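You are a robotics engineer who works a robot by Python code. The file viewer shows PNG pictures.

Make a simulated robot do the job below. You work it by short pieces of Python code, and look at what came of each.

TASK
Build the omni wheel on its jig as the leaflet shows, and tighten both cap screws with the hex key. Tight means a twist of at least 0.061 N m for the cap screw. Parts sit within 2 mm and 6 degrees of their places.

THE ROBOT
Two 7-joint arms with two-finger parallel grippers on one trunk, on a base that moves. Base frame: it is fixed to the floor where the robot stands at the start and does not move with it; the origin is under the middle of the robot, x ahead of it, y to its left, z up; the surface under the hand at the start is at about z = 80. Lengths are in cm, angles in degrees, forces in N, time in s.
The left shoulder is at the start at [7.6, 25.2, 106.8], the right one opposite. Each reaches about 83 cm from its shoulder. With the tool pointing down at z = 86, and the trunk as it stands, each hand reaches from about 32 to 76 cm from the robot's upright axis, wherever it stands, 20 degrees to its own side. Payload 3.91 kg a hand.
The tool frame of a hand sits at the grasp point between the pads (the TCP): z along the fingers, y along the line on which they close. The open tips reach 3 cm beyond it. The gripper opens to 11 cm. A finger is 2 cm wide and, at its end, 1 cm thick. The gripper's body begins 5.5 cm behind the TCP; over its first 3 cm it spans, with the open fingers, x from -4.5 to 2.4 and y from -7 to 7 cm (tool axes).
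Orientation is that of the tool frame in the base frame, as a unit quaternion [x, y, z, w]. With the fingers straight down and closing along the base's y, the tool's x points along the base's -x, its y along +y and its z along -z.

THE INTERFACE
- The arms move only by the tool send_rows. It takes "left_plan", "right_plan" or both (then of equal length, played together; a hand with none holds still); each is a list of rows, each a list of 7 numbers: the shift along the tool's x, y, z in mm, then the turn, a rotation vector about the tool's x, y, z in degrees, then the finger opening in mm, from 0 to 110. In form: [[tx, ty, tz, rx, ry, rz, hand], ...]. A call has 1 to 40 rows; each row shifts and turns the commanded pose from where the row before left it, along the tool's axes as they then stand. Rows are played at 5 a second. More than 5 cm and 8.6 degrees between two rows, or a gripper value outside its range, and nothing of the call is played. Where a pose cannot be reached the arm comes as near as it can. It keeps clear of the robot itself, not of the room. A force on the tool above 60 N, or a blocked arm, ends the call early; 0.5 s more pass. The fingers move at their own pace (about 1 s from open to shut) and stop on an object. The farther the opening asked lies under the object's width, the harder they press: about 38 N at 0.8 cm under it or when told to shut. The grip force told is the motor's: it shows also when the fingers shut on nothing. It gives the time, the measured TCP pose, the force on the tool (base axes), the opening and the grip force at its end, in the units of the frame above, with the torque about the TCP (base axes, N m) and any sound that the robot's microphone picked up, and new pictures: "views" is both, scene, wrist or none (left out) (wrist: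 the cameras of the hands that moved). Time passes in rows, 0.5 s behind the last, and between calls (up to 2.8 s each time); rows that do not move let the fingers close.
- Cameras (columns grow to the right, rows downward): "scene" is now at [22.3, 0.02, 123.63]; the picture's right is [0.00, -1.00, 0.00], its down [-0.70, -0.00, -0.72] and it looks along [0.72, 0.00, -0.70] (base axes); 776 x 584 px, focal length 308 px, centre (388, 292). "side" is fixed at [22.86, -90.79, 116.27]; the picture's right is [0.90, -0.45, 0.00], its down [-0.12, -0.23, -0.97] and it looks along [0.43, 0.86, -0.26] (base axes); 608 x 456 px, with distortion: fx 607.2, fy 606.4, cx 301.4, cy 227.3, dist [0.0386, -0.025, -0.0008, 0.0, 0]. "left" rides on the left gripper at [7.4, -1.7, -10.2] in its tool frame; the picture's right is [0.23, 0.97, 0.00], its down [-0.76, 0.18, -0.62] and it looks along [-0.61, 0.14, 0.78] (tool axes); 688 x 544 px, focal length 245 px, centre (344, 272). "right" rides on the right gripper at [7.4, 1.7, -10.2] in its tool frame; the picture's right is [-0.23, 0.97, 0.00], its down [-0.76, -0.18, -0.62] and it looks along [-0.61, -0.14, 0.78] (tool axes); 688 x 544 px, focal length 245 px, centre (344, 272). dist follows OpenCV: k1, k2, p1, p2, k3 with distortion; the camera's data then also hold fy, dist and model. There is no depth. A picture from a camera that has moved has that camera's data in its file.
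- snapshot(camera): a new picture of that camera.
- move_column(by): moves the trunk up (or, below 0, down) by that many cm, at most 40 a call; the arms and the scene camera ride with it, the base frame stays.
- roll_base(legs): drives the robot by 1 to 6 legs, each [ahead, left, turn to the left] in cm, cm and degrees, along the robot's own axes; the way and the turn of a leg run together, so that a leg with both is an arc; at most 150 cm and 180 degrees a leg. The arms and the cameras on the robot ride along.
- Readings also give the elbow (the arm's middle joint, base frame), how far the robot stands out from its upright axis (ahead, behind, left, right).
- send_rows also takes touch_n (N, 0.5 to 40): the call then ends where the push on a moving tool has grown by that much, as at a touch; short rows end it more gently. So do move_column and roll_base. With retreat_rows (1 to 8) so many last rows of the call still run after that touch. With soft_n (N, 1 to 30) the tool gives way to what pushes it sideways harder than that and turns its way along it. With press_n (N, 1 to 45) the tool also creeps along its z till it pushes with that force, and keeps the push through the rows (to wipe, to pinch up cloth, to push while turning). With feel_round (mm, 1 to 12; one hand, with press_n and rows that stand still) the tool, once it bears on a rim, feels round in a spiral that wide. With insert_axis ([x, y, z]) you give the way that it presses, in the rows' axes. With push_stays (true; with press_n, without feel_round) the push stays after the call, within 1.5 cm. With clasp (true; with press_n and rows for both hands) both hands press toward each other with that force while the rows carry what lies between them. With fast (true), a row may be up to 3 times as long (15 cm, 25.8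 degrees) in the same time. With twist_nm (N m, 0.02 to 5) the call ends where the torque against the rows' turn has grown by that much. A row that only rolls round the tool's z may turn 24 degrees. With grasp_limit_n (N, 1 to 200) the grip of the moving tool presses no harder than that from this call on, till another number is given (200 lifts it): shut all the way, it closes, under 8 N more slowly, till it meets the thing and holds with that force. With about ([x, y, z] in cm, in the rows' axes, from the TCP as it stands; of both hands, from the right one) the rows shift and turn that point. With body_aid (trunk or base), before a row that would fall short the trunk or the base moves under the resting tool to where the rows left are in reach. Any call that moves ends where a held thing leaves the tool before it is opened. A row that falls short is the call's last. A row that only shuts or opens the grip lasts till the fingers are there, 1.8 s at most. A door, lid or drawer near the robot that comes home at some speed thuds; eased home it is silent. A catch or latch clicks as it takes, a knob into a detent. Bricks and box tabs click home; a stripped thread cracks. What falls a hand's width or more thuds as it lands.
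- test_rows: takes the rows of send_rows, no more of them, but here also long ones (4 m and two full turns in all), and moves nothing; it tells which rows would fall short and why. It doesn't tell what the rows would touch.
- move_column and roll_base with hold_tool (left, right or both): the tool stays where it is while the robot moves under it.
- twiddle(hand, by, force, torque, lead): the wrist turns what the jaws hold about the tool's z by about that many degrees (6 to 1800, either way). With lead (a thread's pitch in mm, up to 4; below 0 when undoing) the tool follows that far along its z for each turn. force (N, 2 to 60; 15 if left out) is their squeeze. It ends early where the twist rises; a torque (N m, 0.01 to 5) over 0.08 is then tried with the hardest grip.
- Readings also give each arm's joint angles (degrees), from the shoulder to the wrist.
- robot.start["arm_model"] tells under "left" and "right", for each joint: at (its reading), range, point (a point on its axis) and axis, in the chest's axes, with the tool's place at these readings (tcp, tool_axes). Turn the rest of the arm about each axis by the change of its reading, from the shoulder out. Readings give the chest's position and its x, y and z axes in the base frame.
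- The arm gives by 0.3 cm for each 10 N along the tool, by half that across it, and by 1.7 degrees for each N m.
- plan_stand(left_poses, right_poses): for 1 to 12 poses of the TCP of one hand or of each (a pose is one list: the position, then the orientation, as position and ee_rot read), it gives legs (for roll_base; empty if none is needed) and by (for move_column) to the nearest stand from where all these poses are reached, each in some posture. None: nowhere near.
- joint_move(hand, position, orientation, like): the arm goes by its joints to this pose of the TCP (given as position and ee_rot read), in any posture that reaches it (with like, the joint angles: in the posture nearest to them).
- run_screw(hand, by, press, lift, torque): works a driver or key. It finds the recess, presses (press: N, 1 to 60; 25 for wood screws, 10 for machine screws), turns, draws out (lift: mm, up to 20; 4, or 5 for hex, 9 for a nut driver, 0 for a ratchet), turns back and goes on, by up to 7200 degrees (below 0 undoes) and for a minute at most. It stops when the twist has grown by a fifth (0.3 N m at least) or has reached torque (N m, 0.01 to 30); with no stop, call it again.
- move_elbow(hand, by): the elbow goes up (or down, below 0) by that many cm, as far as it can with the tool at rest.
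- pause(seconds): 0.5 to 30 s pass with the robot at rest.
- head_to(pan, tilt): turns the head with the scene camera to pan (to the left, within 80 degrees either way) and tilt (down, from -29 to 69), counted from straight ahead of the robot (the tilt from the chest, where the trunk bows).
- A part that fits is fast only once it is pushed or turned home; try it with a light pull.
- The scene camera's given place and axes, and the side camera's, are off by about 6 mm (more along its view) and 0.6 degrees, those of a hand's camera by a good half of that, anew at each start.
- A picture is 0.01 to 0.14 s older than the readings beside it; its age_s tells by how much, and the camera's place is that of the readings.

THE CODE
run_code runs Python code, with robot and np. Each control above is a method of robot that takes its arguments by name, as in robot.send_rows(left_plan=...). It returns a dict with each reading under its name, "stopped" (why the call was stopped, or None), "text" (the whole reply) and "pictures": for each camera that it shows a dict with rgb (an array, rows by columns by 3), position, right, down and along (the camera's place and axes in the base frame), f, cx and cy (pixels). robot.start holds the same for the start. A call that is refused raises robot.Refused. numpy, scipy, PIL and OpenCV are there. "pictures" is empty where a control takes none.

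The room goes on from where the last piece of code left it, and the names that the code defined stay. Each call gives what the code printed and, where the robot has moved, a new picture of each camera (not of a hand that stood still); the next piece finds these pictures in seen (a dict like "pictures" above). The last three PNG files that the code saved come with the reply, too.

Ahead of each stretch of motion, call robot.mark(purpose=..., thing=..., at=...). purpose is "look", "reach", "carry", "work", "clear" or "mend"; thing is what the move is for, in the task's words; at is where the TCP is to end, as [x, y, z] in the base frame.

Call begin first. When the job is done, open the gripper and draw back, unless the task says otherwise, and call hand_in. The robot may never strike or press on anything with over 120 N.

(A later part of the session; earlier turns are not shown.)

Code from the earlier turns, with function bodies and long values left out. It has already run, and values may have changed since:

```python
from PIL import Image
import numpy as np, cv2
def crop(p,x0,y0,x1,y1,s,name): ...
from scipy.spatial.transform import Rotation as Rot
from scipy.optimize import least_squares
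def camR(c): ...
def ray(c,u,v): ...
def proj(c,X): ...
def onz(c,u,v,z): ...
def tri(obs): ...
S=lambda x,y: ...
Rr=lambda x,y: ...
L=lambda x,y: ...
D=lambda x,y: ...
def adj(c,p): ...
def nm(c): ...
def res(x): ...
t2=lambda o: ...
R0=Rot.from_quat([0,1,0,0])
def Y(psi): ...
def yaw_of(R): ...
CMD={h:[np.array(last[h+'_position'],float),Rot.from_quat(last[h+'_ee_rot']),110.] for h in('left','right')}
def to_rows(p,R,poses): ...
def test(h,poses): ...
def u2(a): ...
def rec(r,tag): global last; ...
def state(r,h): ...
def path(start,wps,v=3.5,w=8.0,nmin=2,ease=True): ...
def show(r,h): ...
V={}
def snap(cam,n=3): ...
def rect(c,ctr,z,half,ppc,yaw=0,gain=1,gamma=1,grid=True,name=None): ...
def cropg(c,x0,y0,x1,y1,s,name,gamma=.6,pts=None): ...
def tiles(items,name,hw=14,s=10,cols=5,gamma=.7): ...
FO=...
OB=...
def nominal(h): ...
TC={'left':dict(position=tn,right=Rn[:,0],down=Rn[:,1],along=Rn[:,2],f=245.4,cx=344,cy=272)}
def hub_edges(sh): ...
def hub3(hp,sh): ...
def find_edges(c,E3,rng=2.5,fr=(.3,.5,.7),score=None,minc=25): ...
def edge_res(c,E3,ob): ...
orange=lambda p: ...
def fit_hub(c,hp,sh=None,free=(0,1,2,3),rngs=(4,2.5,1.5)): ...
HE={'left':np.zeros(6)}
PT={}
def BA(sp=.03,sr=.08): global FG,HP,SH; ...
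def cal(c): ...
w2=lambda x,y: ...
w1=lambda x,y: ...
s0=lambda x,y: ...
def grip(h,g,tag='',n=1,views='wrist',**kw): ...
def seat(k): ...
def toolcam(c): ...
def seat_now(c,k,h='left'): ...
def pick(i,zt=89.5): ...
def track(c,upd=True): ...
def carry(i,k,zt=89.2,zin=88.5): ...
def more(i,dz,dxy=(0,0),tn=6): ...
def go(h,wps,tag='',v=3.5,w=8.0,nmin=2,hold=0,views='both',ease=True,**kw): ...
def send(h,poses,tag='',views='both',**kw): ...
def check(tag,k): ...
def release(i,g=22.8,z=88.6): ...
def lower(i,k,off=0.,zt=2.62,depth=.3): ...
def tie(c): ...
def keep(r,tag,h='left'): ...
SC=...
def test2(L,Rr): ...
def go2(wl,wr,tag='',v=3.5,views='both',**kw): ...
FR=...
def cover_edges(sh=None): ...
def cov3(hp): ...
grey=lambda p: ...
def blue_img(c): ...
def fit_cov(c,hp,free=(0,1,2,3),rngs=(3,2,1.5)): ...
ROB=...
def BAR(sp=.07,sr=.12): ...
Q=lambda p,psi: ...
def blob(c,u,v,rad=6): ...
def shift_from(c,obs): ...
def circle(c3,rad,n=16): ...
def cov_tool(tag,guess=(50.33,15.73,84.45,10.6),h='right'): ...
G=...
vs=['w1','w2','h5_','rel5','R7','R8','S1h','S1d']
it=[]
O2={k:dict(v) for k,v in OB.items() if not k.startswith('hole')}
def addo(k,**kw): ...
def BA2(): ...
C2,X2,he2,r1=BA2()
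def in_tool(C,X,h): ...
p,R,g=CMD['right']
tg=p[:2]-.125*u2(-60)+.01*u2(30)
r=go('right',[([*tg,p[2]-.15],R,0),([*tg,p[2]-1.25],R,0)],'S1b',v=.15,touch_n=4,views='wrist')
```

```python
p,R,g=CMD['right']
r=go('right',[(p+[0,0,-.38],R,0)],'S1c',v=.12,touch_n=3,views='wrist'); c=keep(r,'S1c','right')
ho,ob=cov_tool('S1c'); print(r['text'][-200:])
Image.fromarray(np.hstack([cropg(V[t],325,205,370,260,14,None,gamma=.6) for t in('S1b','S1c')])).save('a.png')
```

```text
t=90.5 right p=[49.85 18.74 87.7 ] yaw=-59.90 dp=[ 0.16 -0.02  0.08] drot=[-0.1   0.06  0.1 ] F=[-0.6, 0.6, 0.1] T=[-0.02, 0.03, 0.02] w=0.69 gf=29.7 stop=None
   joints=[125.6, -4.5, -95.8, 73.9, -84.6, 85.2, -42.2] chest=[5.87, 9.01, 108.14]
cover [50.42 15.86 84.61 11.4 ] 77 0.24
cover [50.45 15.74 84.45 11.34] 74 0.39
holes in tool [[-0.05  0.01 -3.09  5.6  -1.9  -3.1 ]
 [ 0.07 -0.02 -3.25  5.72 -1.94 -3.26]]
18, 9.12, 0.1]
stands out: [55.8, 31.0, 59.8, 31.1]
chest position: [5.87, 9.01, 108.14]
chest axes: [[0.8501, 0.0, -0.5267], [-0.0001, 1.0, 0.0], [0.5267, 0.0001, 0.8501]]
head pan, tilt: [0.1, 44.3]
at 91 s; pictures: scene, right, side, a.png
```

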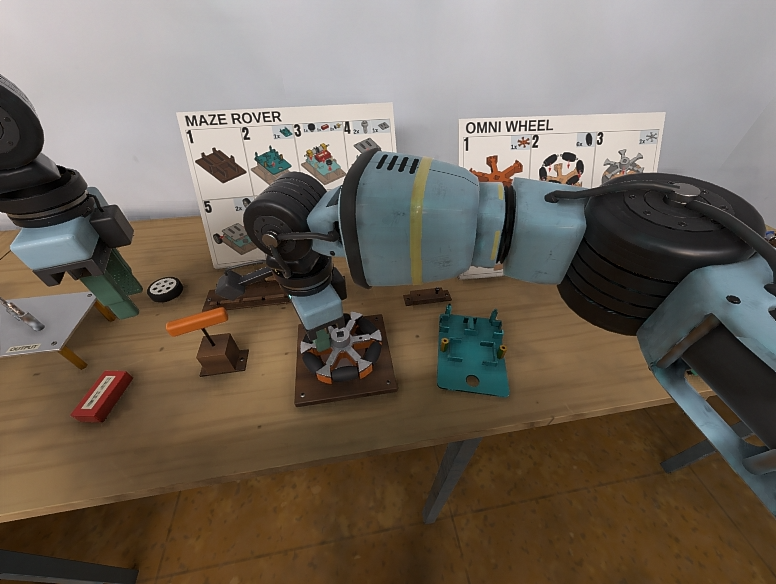

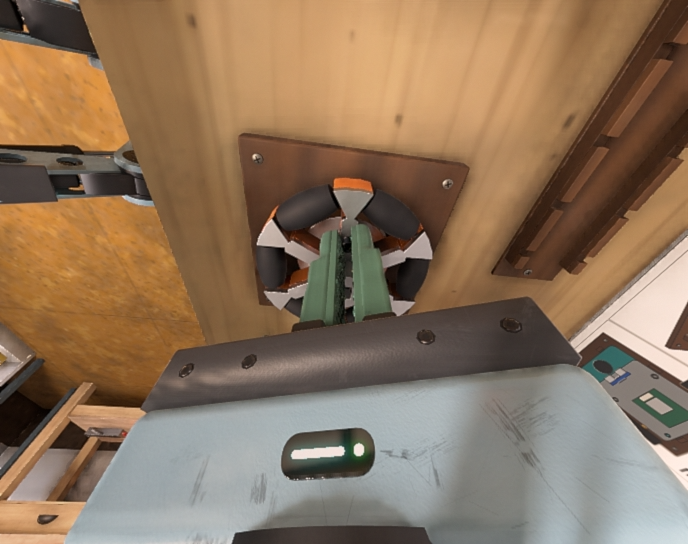

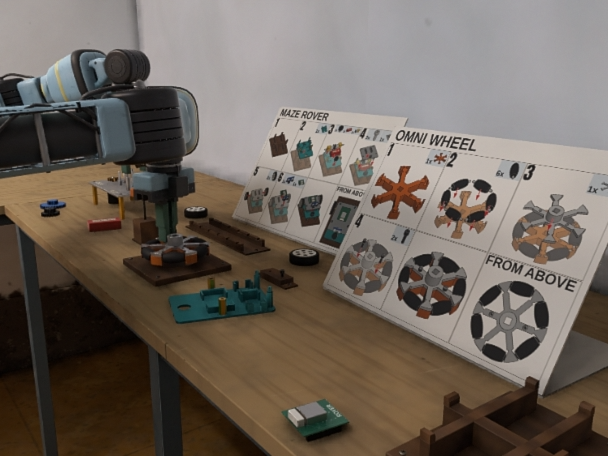

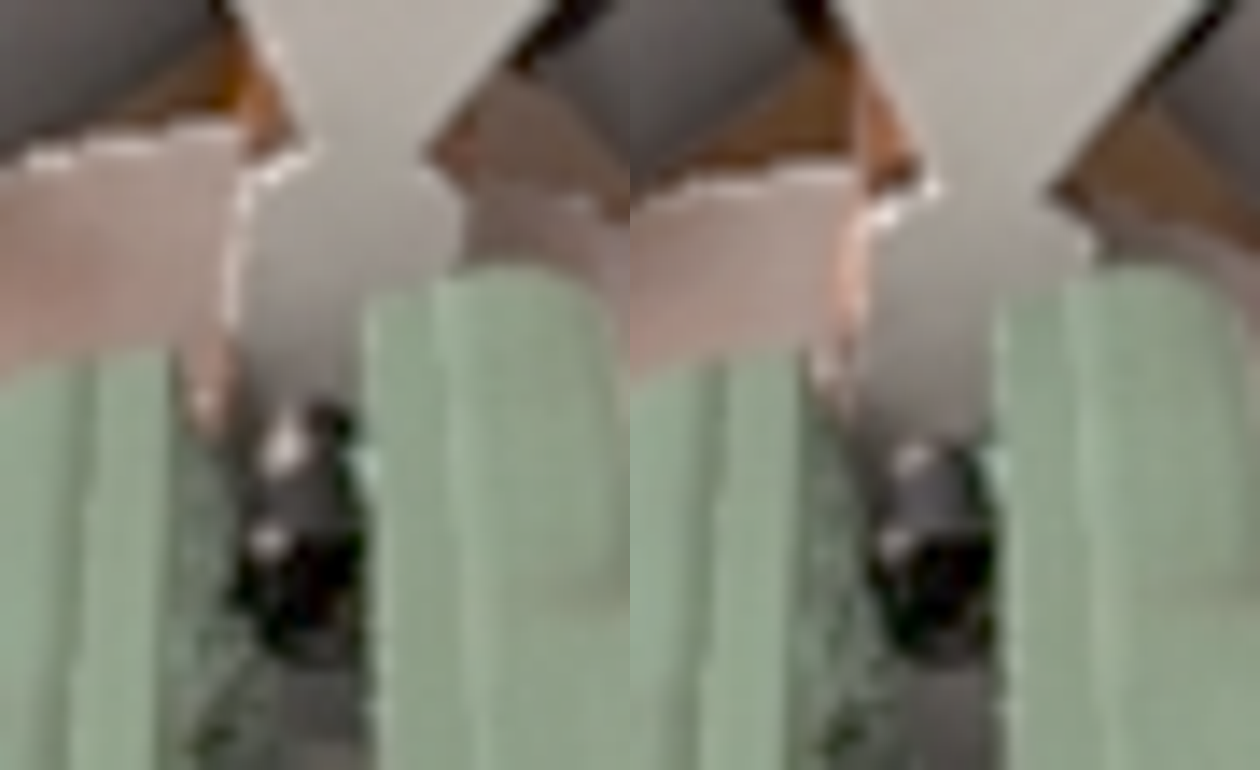

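```python
p,R,g=CMD['right']
robot.mark(purpose='clear',thing='first cap screw',at=[float(p[0]),float(p[1]),90.2])
a=(p,R,14.)
r=send('right',[a]+path(a,[([p[0],p[1],90.2],R,14)],v=1.3),'S1r',views='wrist'); c=keep(r,'S1r','right')
ho,ob=cov_tool('S1r',(50.38,15.75,84.45,11.3))
_=cropg(V['S1r'],240,130,460,320,6,'b.png')
S2=np.array([64.27,-.92])
robot.mark(purpose='reach',thing='second cap screw',at=[*map(float,S2),84.7])
r=go('right',[([54.5,12.3,90.3],Y(-60),18),([*S2,87.6],Y(-60),18),([*S2,86.2],Y(-60),18)],'S2h',v=3,views='wrist'); c=keep(r,'S2h','right')
_=cropg(c,290,170,400,280,8,'a.png',gamma=.6,pts=proj(cal(c),np.array([X2['s2'],X2['bs']])))
```

```text
t=91.7 right p=[49.75 18.68 90.3 ] yaw=-59.90 dp=[ 0.06 -0.08  0.1 ] drot=[-0.1   0.06  0.1 ] F=[0.1, 0.5, 0.3] T=[0.03, -0.01, 0.0] w=1.39 gf=0.0 stop=None
   joints=[127.8, -4.4, -94.0, 73.7, -83.0, 87.4, -42.3] chest=[5.85, 9.01, 108.15]
cover [50.34 15.77 84.63 11.52] 83 0.24
cover [50.37 15.67 84.45 11.41] 82 0.37
holes in tool [[-0.02  0.02 -5.67  5.63 -1.88 -5.68]
 [ 0.08 -0.01 -5.85  5.73 -1.92 -5.86]]
t=94.4 right p=[64.26 -1.12 86.36] yaw=-59.90 dp=[-0.01 -0.2   0.16] drot=[-0.1   0.06  0.1 ] F=[-0.1, -0.1, 0.1] T=[0.0, 0.02, 0.0] w=1.68 gf=0.1 stop=None
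   joints=[123.7, 13.0, -97.3, 58.7, -84.8, 85.2, -74.7] chest=[5.86, 9.02, 107.94]
at 94 s; pictures: scene, right, side, b.png, a.png
```

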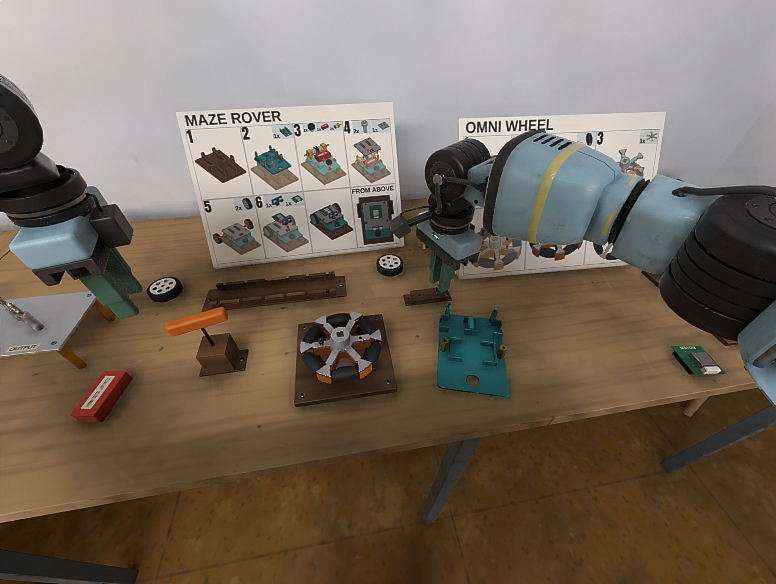

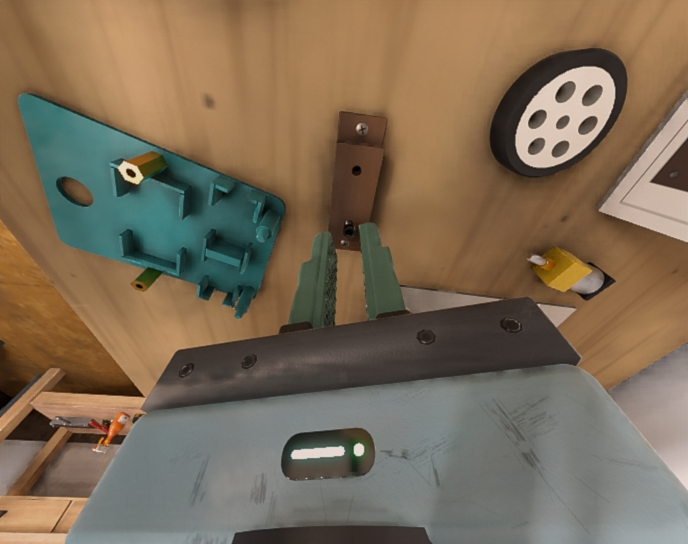

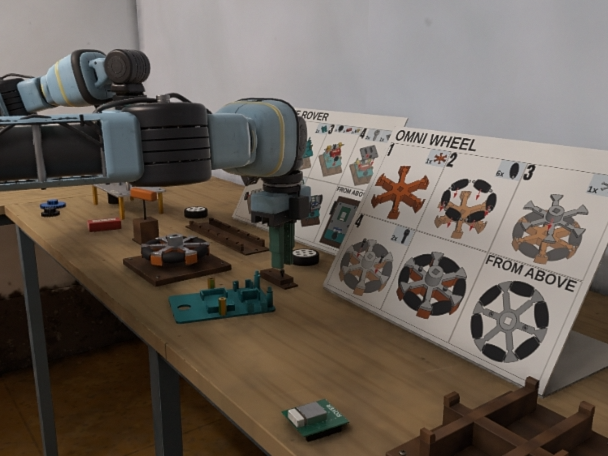

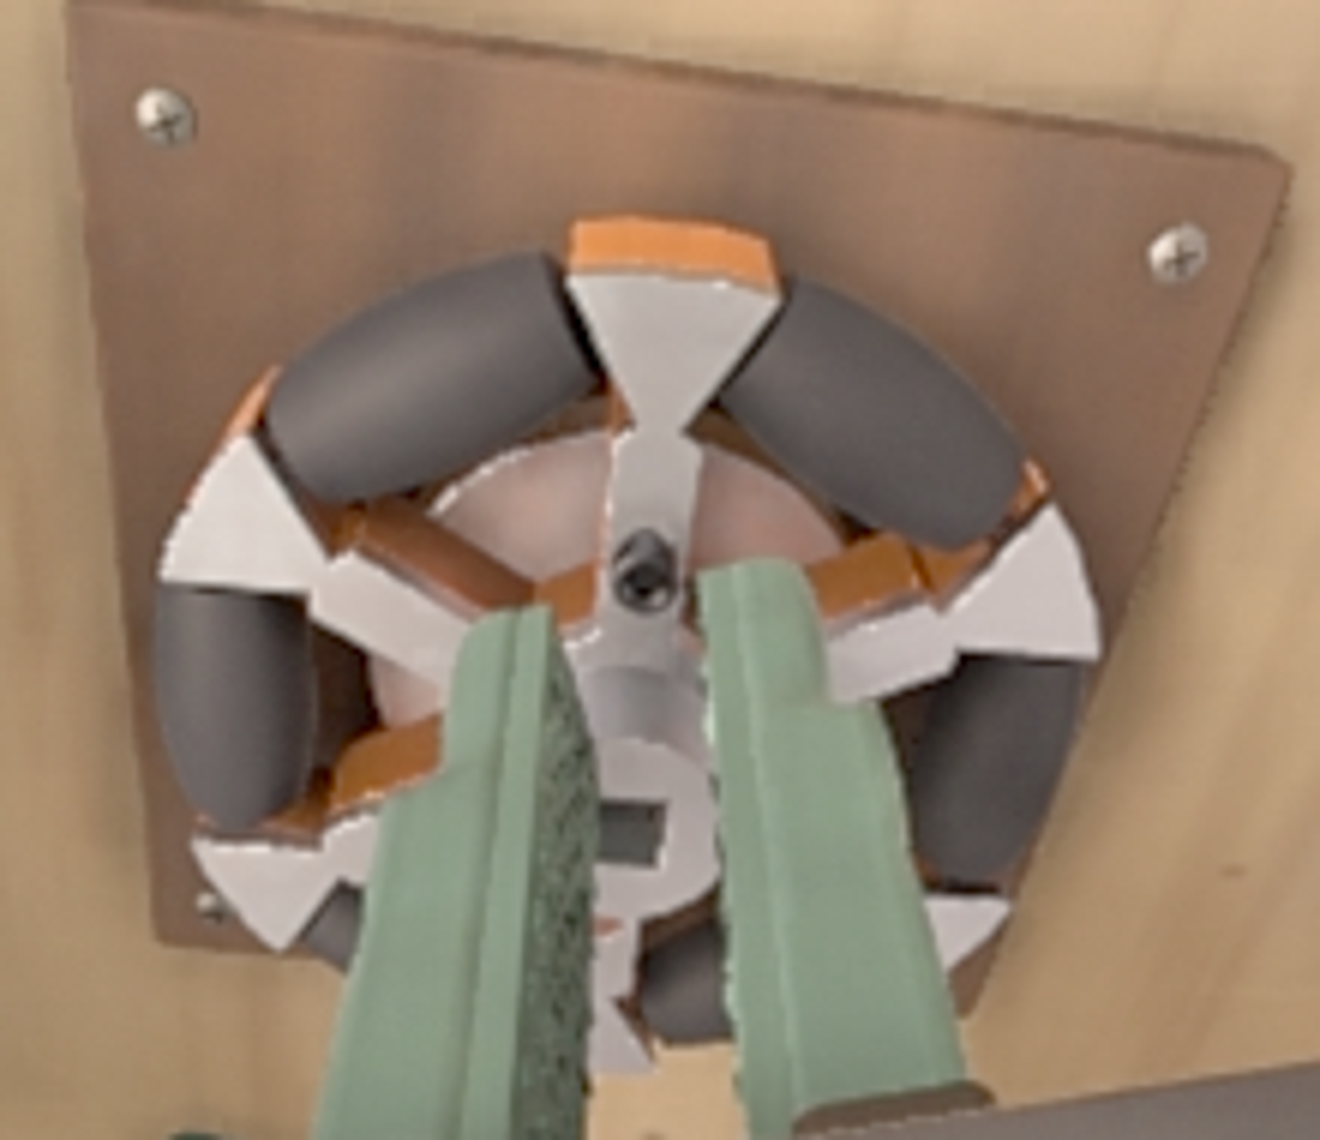

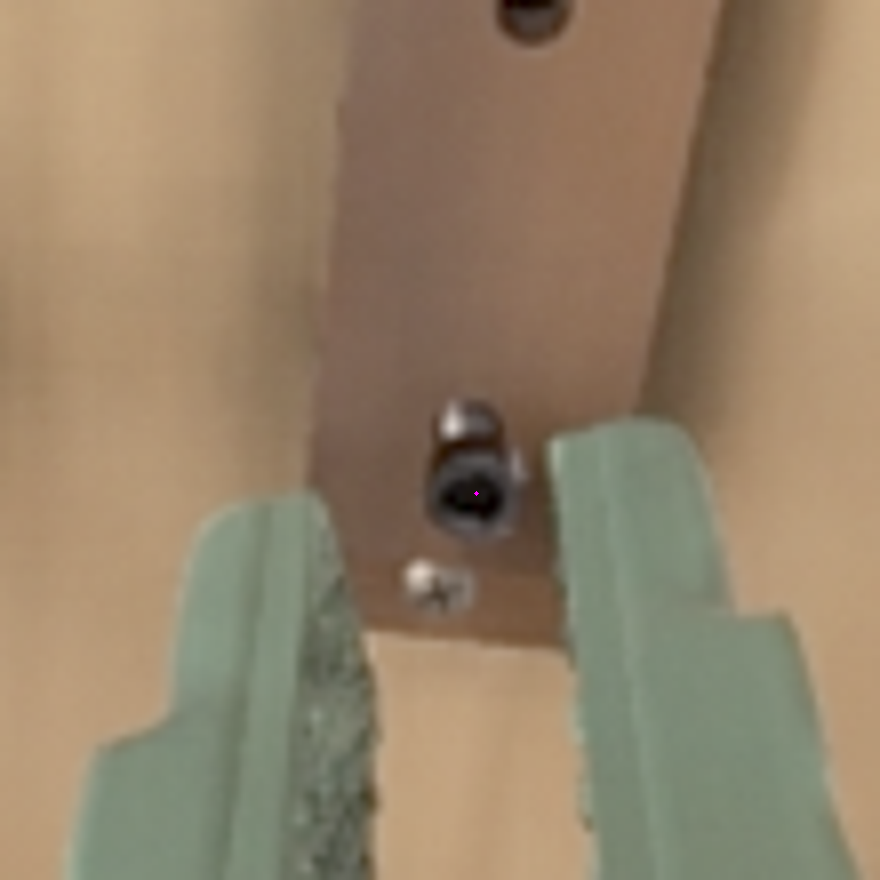

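```python
c=cal(V['S2h']); p,R=state(V['S2h']['r'],'right'); q=onz(c,348.9,231.7,82.36); print(q,q-p)
tg=CMD['right'][0]+(q-p)+[0,0,2.42]
robot.mark(purpose='reach',thing='second cap screw',at=[*map(float,tg)])
r=go('right',[(tg,Y(-60),18)],'S2d',v=.8,views='wrist'); keep(r,'S2d','right')
r=grip('right',0,'S2g'); c=keep(r,'S2g','right')
assert .6<r['right_grip_width']<.8
HR=np.array([50.36,15.76])-2.98*u2(101.45)+[-.1,.03]; p=CMD['right'][0]
robot.mark(purpose='carry',thing='second cap screw',at=[*map(float,HR),87.8])
r=go('right',[([*p[:2],86.8],Y(-60),0),([*(p[:2]*.7+HR*.3),90.4],Y(-60),0),([*HR,90.1],Y(-60),0),([*HR,89.35],Y(-60),0)],'S2a',v=2.5,views='wrist'); c=keep(r,'S2a','right')
ho,ob=cov_tool('S2a',(50.36,15.75,84.5,11.4))
t=toolcam(V['S2a'])
pts=np.vstack([proj(t,circle(ho[0,1],.23)),proj(t,circle([0,0,-2.33],.35)),proj(t,circle([0,0,-3.93],.2))])
Image.fromarray(np.hstack([cropg(V['S2d'],330,215,366,260,14,None,gamma=.6,pts=pts[16:]),cropg(V['S2a'],330,215,366,260,14,None,gamma=.6,pts=pts),cropg(V['S2a'],330,215,366,260,14,None,gamma=.6)])).save('a.png')
_=cropg(V['S2a'],220,30,520,300,4.5,'b.png',pts=ob[:,1:])
```

```text
[64.3  -0.96 82.36] [ 0.04  0.16 -4.  ]
t=95.2 right p=[64.26 -0.92 84.9 ] yaw=-59.90 dp=[-0.05 -0.16  0.28] drot=[-0.1   0.06  0.1 ] F=[-0.8, -0.1, -1.0] T=[0.0, 0.01, 0.01] w=1.68 gf=0.1 stop=None
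   joints=[122.3, 12.6, -97.7, 58.2, -85.6, 83.9, -74.8] chest=[5.86, 9.01, 107.94]
t=96.2 right p=[64.26 -0.91 84.88] yaw=-59.90 dp=[-0.05 -0.15  0.26] drot=[-0.1   0.06  0.1 ] F=[0.2, -0.5, 0.2] T=[-0.01, 0.0, 0.01] w=0.72 gf=14.0 stop=None
   joints=[122.3, 12.6, -97.7, 58.2, -85.6, 83.9, -74.8] chest=[5.86, 9.01, 107.94]
t=99.1 right p=[50.85 12.77 89.38] yaw=-59.90 dp=[-0.   -0.1   0.03] drot=[-0.26  0.02  0.1 ] F=[0.1, 0.1, 0.1] T=[-0.02, -0.04, 0.0] w=0.72 gf=14.0 stop=None
   joints=[127.2, 5.3, -94.6, 82.2, -84.1, 86.8, -43.6] chest=[5.86, 9.01, 107.94]
cover [50.29 15.74 84.49 11.38] 114 0.22
cover [50.29 15.75 84.5  11.37] 114 0.2
holes in tool [[-5.7   1.97 -4.86 -0.05  0.06 -4.89]
 [-5.7   1.97 -4.85 -0.05  0.06 -4.88]]
at 99 s; pictures: scene, right, side, a.png, b.png
```

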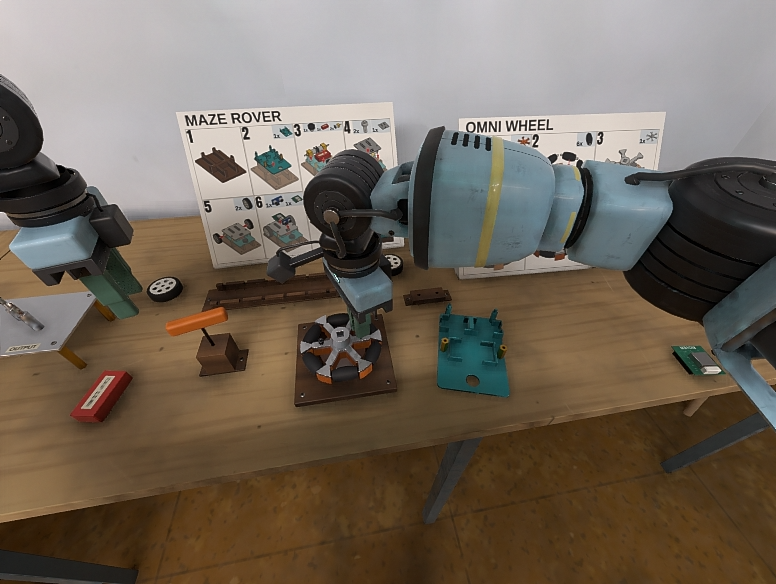

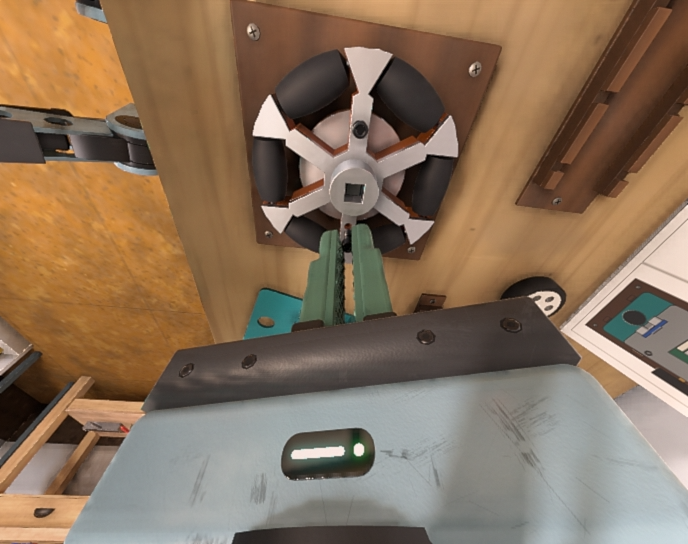

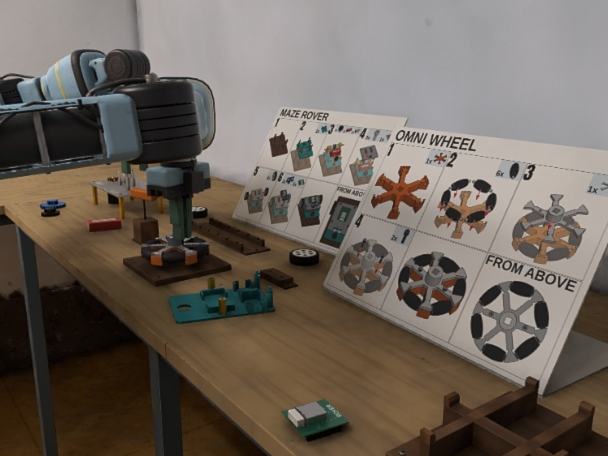

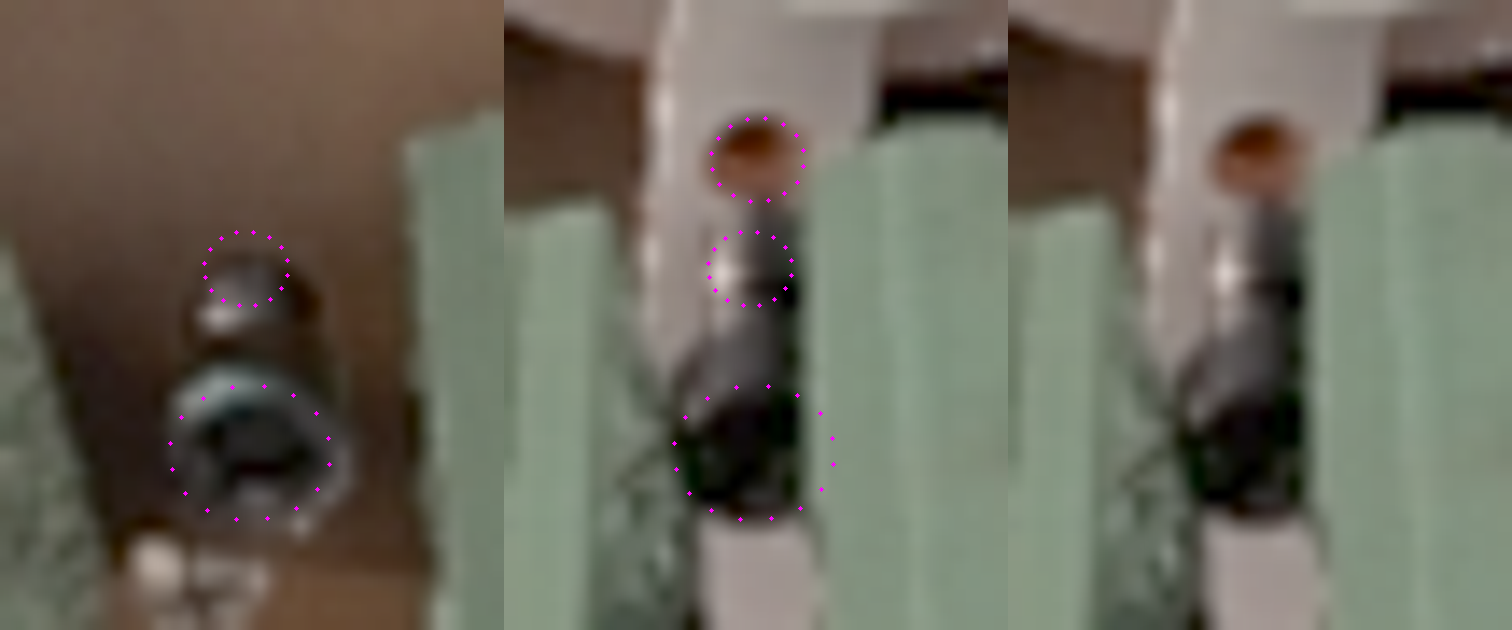

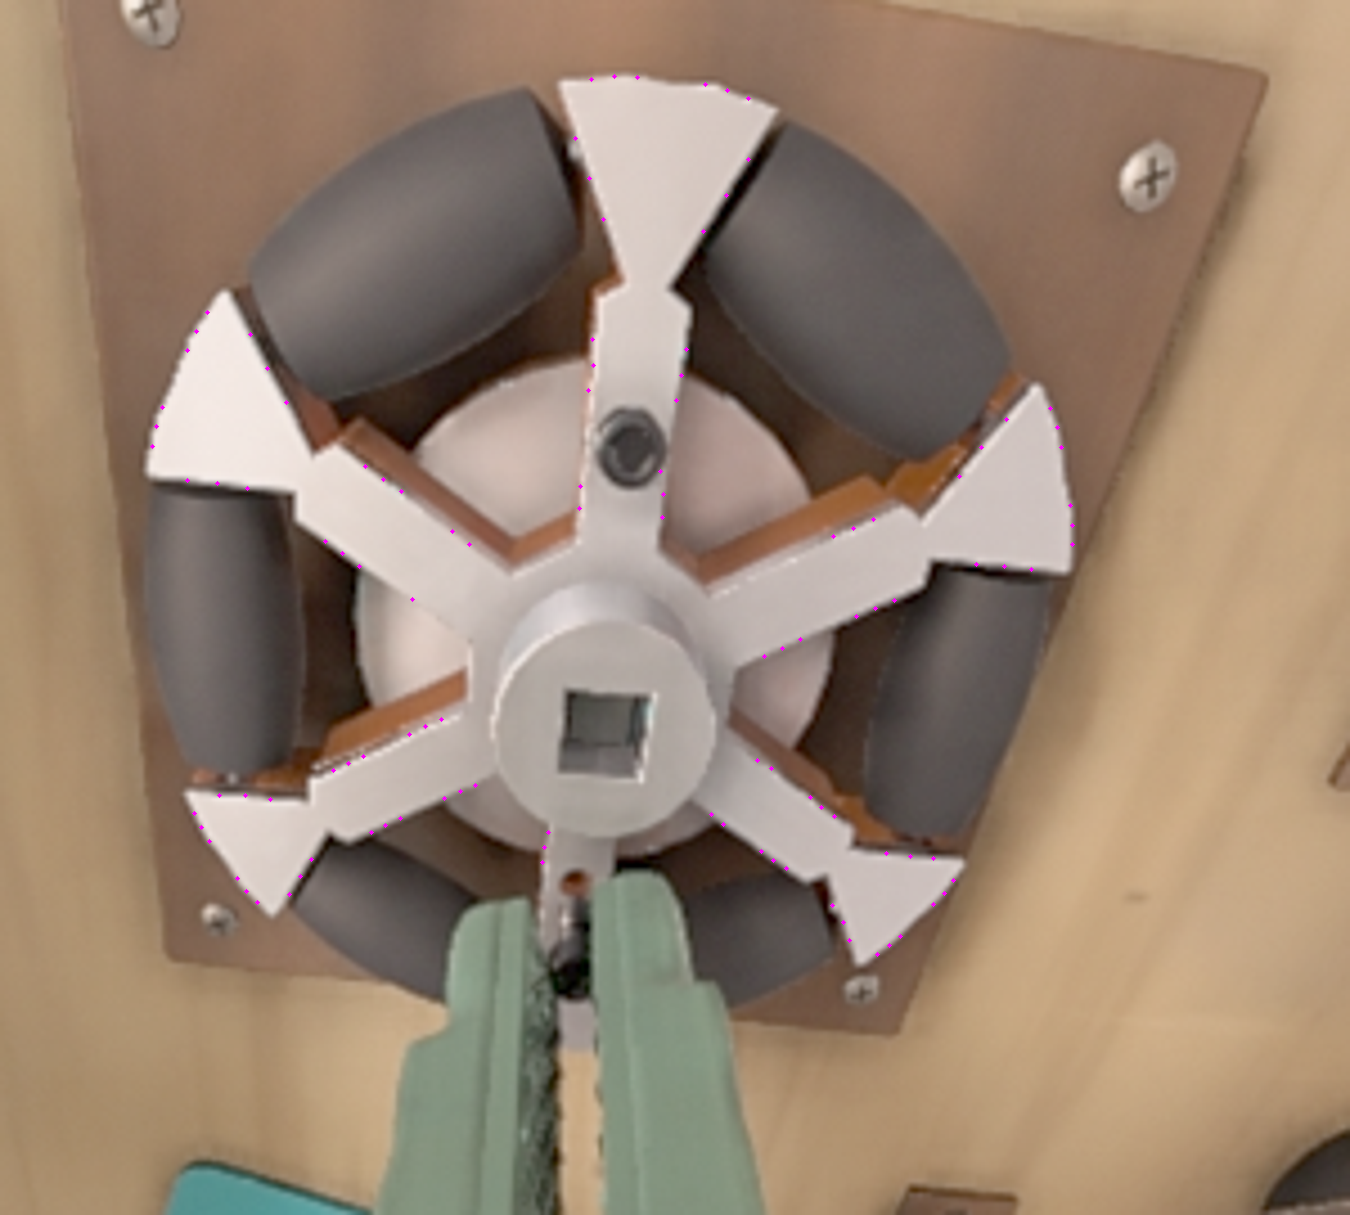

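```python
p,R,g=CMD['right']; tg=p[:2]-.12*u2(-60)+.04*u2(30)
r=go('right',[([*tg,p[2]-.2],R,0),([*tg,p[2]-.9],R,0),([*(tg+.03*u2(-60)),p[2]-1.62],R,0)],'S2b',v=.17,touch_n=4,views='wrist'); c=keep(r,'S2b','right')
ho,ob=cov_tool('S2b',(50.33,15.75,84.5,11.4))
Image.fromarray(np.hstack([cropg(V[t],325,205,370,260,14,None,gamma=.6) for t in('S2a','S2b')])).save('a.png')
```

```text
t=101.3 right p=[50.9  12.84 87.64] yaw=-59.90 dp=[ 0.06 -0.13 -0.09] drot=[-0.16 -0.04  0.1 ] F=[0.1, -1.0, 0.2] T=[0.02, -0.01, 0.0] w=0.72 gf=14.5 stop=None
   joints=[126.7, 5.0, -96.9, 82.1, -84.3, 84.4, -43.6] chest=[5.86, 9.01, 107.98]
cover [50.33 15.72 84.37 11.41] 113 0.22
cover [50.3  15.76 84.5  11.37] 106 0.38
holes in tool [[-5.61  1.9  -3.26  0.04 -0.01 -3.27]
 [-5.66  1.91 -3.12 -0.02 -0.01 -3.14]]
at 101 s; pictures: scene, right, side, a.png
```

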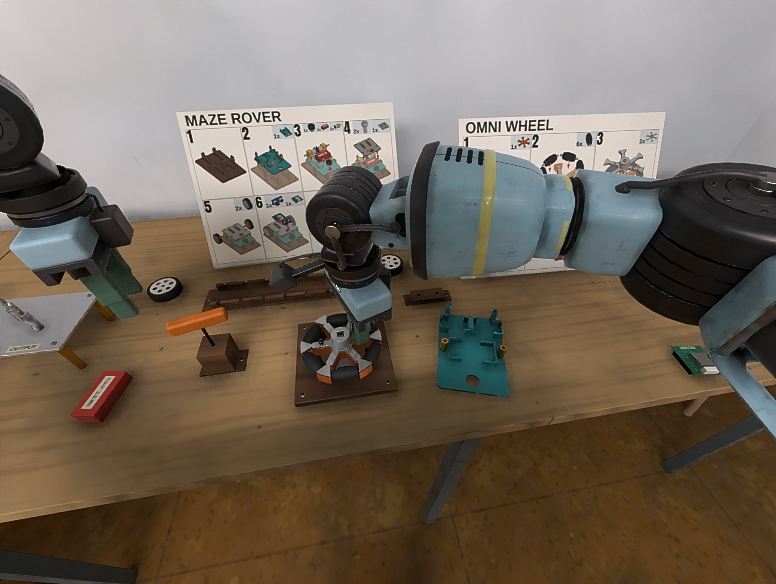

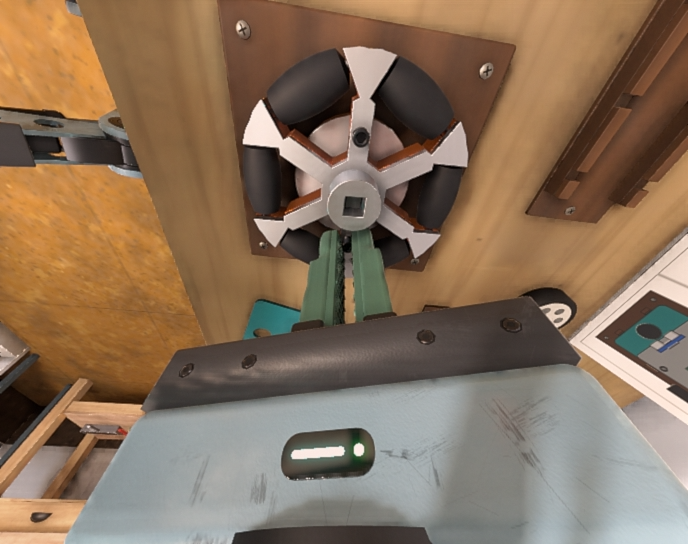

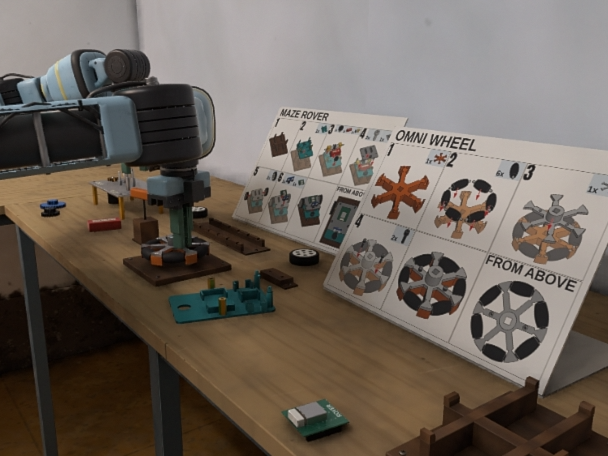

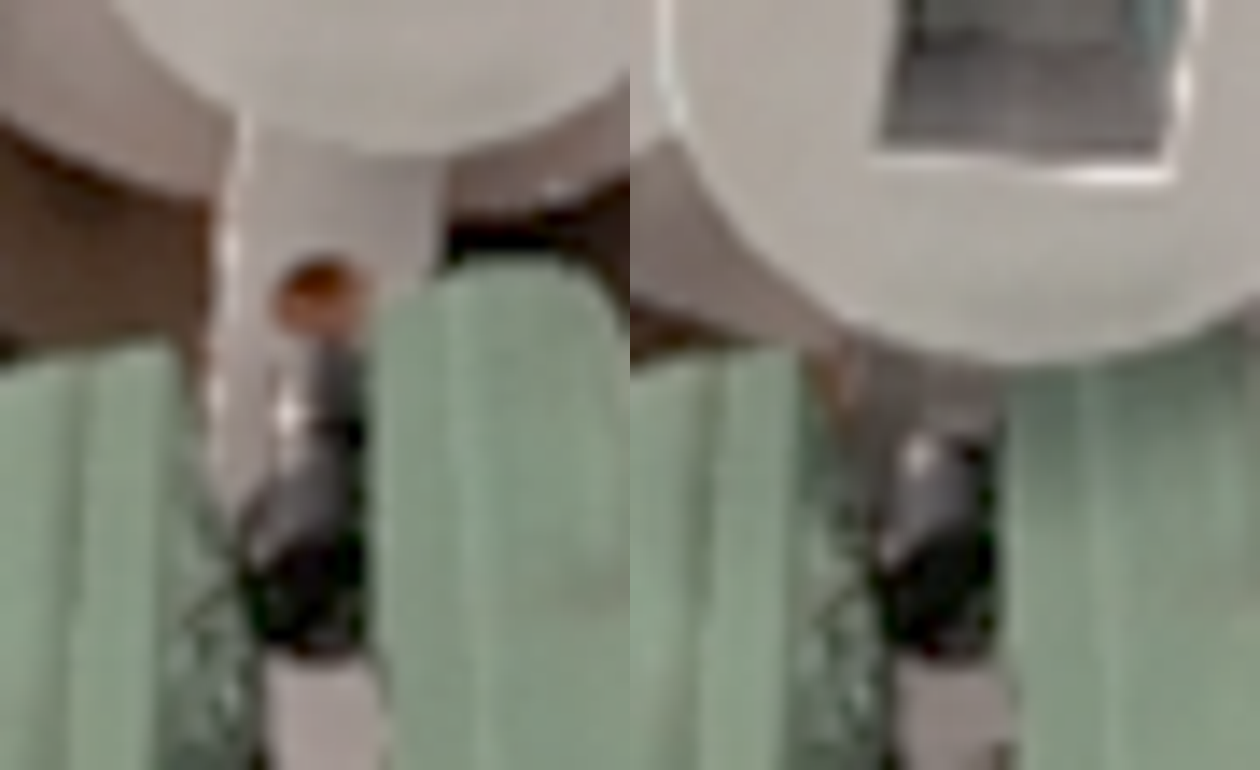

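```python
p,R,g=CMD['right']
robot.mark(purpose='clear',thing='second cap screw',at=[50,-12,96])
a=(p,R,14.)
r=send('right',[a]+path(a,[([p[0],p[1],90.3],R,14)],v=1.3),'S2r',views='wrist'); c=keep(r,'S2r','right')
ho,ob=cov_tool('S2r',(50.33,15.75,84.5,11.4))
_=cropg(V['S2r'],240,30,480,290,4.5,'b.png')
def handle_pts(tag,guess):
    c=V[tag]; a=c['rgb'].astype(float); sat=(a[...,0]-a[...,1])/(a[...,0]+10); m=((sat>.36)&(a[...,0]>105)&((a[...,0]-a[...,2])/(a[...,0]+10)>.5)).astype(np.uint8)
    n,lab=cv2.connectedComponents(m); u,v=guess; m=(lab==lab[int(v),int(u)]).astype(np.uint8)
    m=cv2.resize(cv2.GaussianBlur(m.astype(np.float32),(0,0),.7),None,fx=4,fy=4)>.5
    ct=max(cv2.findContours(m.astype(np.uint8),cv2.RETR_EXTERNAL,cv2.CHAIN_APPROX_NONE)[0],key=len)[::12,0]/4+.125
    return ct[ct[:,0]<684]
HPts={t:handle_pts(t,g) for t,g in dict(w1=(600,268),Lpark=(368,170),R7=(660,295),R8=(665,325),rel1=(670,205)).items()}
def key_res(c,pts,kp,dims):
    Rk=Rot.from_euler('xyz',[kp[4],kp[5],0],degrees=True)*Rot.from_euler('z',kp[3],degrees=True)
    d=np.c_[(pts[:,0]-c['cx'])/c['f'],(pts[:,1]-c['cy'])/c['f'],np.ones(len(pts))]@camR(c).T; d/=np.linalg.norm(d,axis=1)[:,None]
    o=Rk.inv().apply(c['position']-kp[:3]); d=Rk.inv().apply(d); t0=-(d@o)
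    X=o+d[:,None]*(t0[:,None]+np.linspace(-4.5,4.5,300))[...,None]
    q=np.abs(X)-(dims[:3]-dims[3]); sd=np.linalg.norm(np.maximum(q,0),axis=2)+np.minimum(q.max(2),0)-dims[3]
    return sd.min(1)
s_=least_squares(lambda x:np.r_[np.concatenate([key_res(cal(V[t]),p_,x[:6],x[6:]) for t,p_ in HPts.items()]),x[4:6]*.02],[49.2,34.9,90.1,-65.4,0,0,3.5,.8,.9,.3],loss='soft_l1',f_scale=.05,diff_step=1e-4,x_scale=1)
KP,KD=s_.x[:6],s_.x[6:]; print(KP,KD,np.abs(s_.fun).mean())
print('keyhole',tri([(cal(V['w1']),537,227.7),(cal(V['h1_']),652,135),(cal(V['rel1']),640.5,130),(cal(V['R8']),632,263),(cal(V['R7']),609.5,243.5)]))
_=cropg(V['Lpark'],290,90,430,260,6,'a.png',pts=HPts['Lpark'])
```

```text
t=102.5 right p=[50.96 12.81 90.45] yaw=-59.90 dp=[ 0.12 -0.16  0.15] drot=[-0.16 -0.04  0.1 ] F=[0.3, -0.1, 0.2] T=[-0.02, -0.03, 0.0] w=1.42 gf=0.1 stop=None
   joints=[128.7, 5.1, -95.1, 82.0, -82.5, 86.6, -43.8] chest=[5.85, 9.02, 107.98]
cover [50.4  15.68 84.64 11.45] 126 0.23
cover [50.41 15.65 84.5  11.43] 126 0.29
holes in tool [[-5.6   1.91 -5.8   0.04  0.01 -5.81]
 [-5.57  1.9  -5.93  0.08 -0.   -5.95]]
[ 49.14  34.87  90.33 -65.45   0.18   0.37] [ 3.54  0.74  0.73 -0.19] 0.08050491443596991
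keyhole (array([49.07, 34.44, 85.3 ]), [array([ 2.1, -0.9]), array([0.7, 0.2]), array([-0.1, -0.8]), array([-2.4, -0. ]), array([-0.6,  1.2])])
at 103 s; pictures: scene, right, side, b.png, a.png
```

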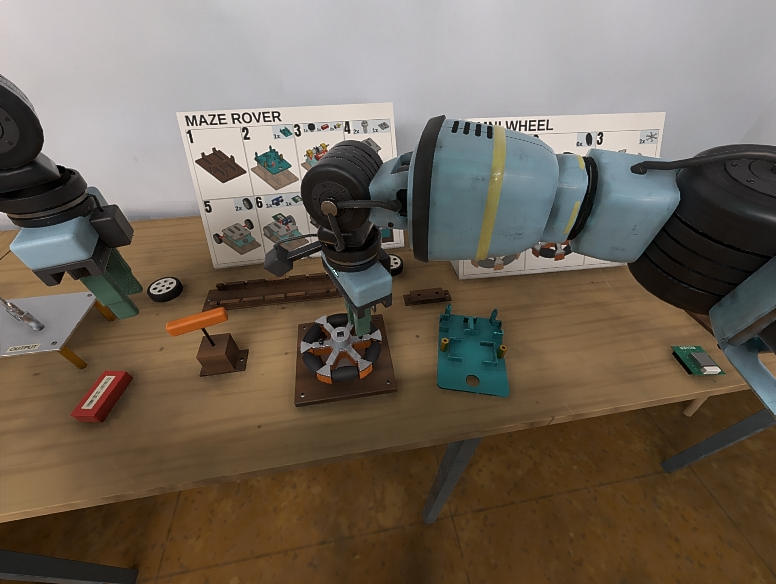

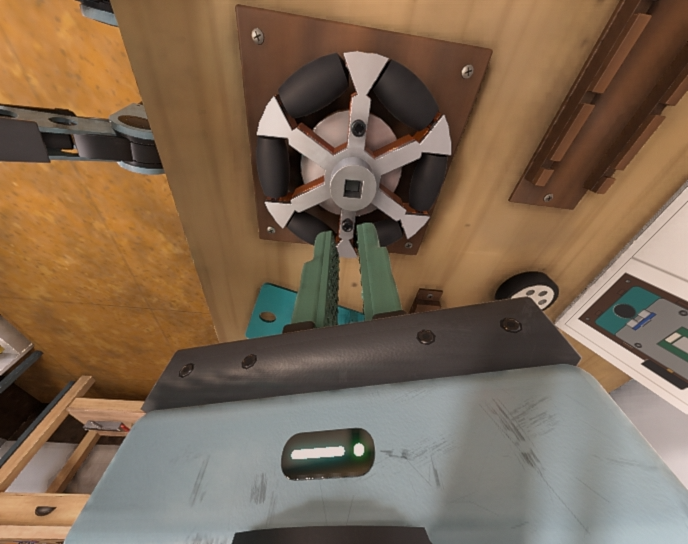

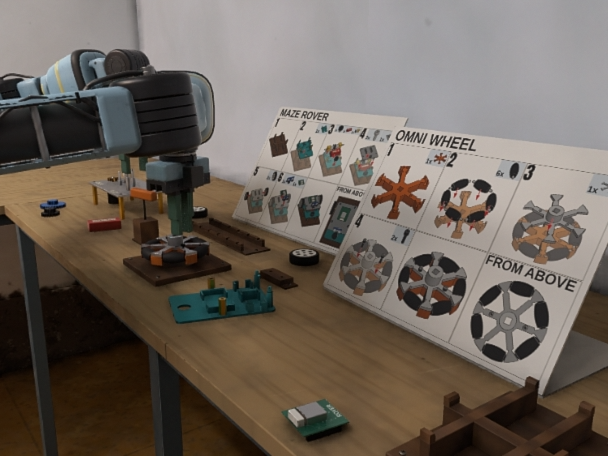

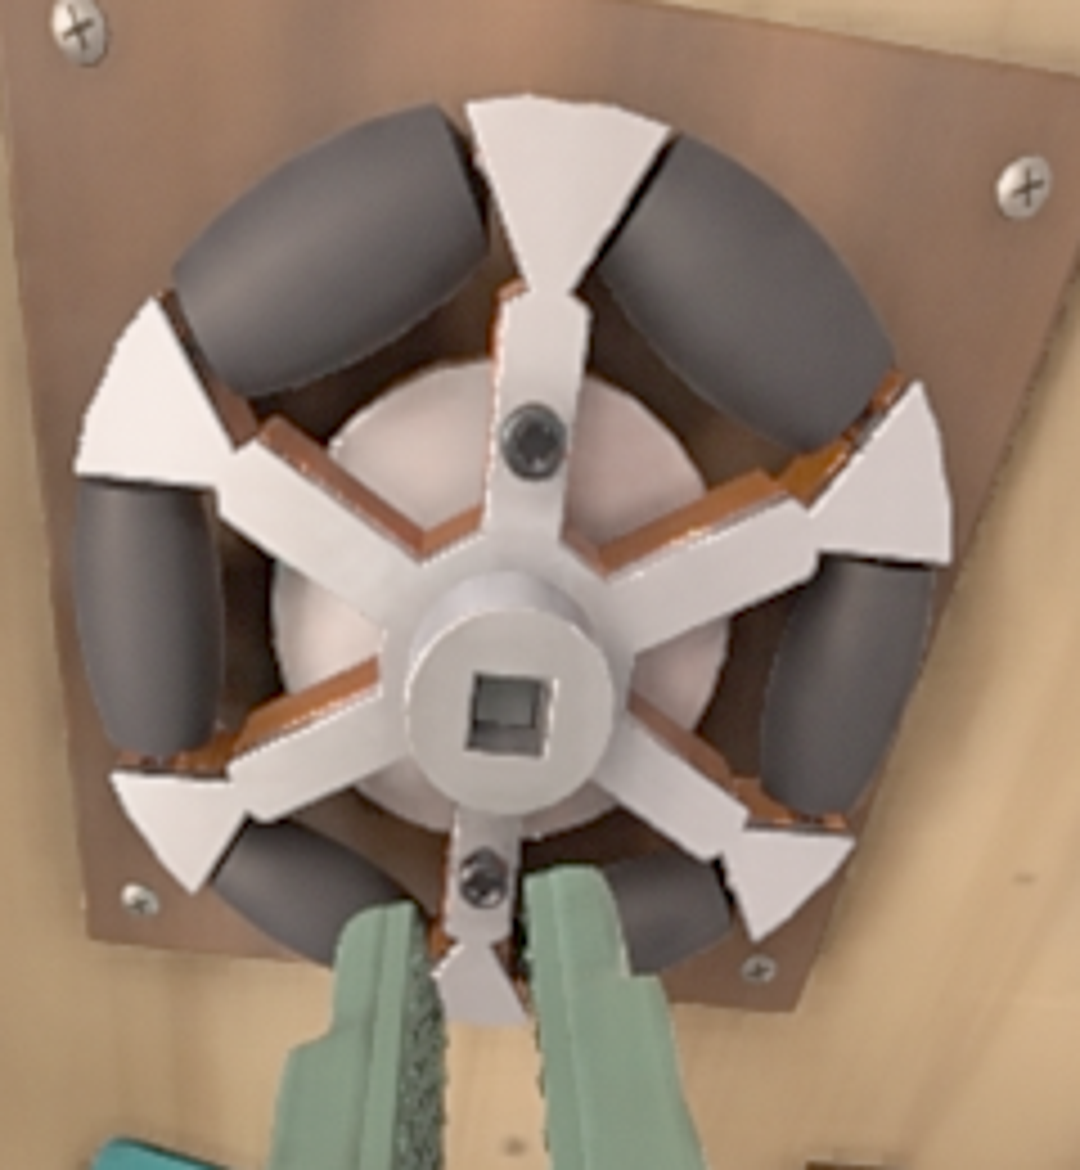

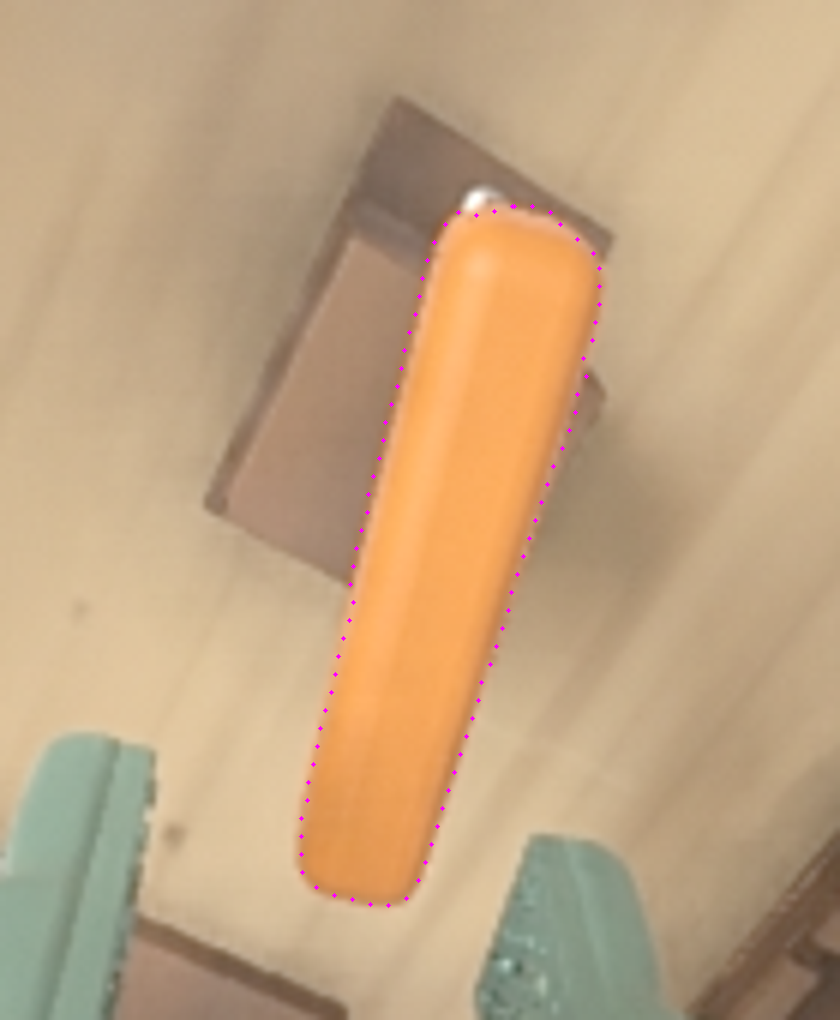

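```python
def fit_key(tags,x0,freed=True):
    def f(x):
        dims=np.r_[x[6:9],.4] if freed else KD
        return np.r_[np.concatenate([key_res(cal(V[t]),HPts[t],x[:6],dims) for t in tags]),x[4:6]*.03]
    def jac(x):
        return np.array([(f(x+e)-f(x-e))/.02 for e in np.eye(len(x))*.01]).T
    s_=least_squares(f,np.r_[x0,3.7,.75,.9] if freed else x0,jac=jac,loss='soft_l1',f_scale=.04); return s_.x,np.abs(s_.fun).mean()
x,e=fit_key(['w1','Lpark','rel1'],KP); print(x,e); KP,KD=x[:6],np.r_[x[6:],.4]
kt=KP[:2]+[-.05,.03]
robot.mark(purpose='reach',thing='hex key',at=[*map(float,kt),90.0])
r=go2([([kt[0],kt[1]+1.5,95.8],Y(KP[3]),32),([*kt,94.8],Y(KP[3]),30)],[([50.5,5,93],Y(-42),25),([48,-15,97],Y(0),50)],'K1')
c=keep(r,'K1'); keep(r,'Rpark','right')
HPts['K1']=handle_pts('K1',(352,205)); x,e=fit_key(['K1'],KP,False); print(x,e,x[:3]-state(r,'left')[0])
_=cropg(V['K1'],280,120,420,300,6,'a.png',pts=HPts['K1'])
```

```text
[ 49.15  34.82  90.39 -64.85   1.06  -0.57   3.64   0.81   0.87] 0.0341765484786267
t=104.7 left p=[48.92 34.58 94.7 ] yaw=-64.93 dp=[-0.18 -0.27 -0.1 ] drot=[ 0.25 -0.03 -0.09] F=[0.5, -0.3, 0.0] T=[-0.01, -0.01, 0.03] w=3.17 gf=0.1 stop=None
   joints=[120.3, 51.5, -76.1, 109.2, 93.2, -102.5, -7.0] chest=[5.86, 9.0, 107.91]
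t=104.7 right p=[ 47.83 -15.03  97.1 ] yaw=-0.23 dp=[-0.17 -0.03  0.1 ] drot=[ 0.11 -0.34 -0.23] F=[-0.8, -1.0, 0.2] T=[0.0, -0.01, 0.01] w=4.85 gf=0.1 stop=None
   joints=[133.2, 51.1, -88.2, 111.0, -79.7, 97.1, -119.1] chest=[5.86, 9.0, 107.91]
[ 49.    34.82  90.57 -64.53   3.12  -3.36] 0.049318028169152636 [ 0.08  0.24 -4.13]
at 105 s; pictures: scene, right, left, side, a.png
```

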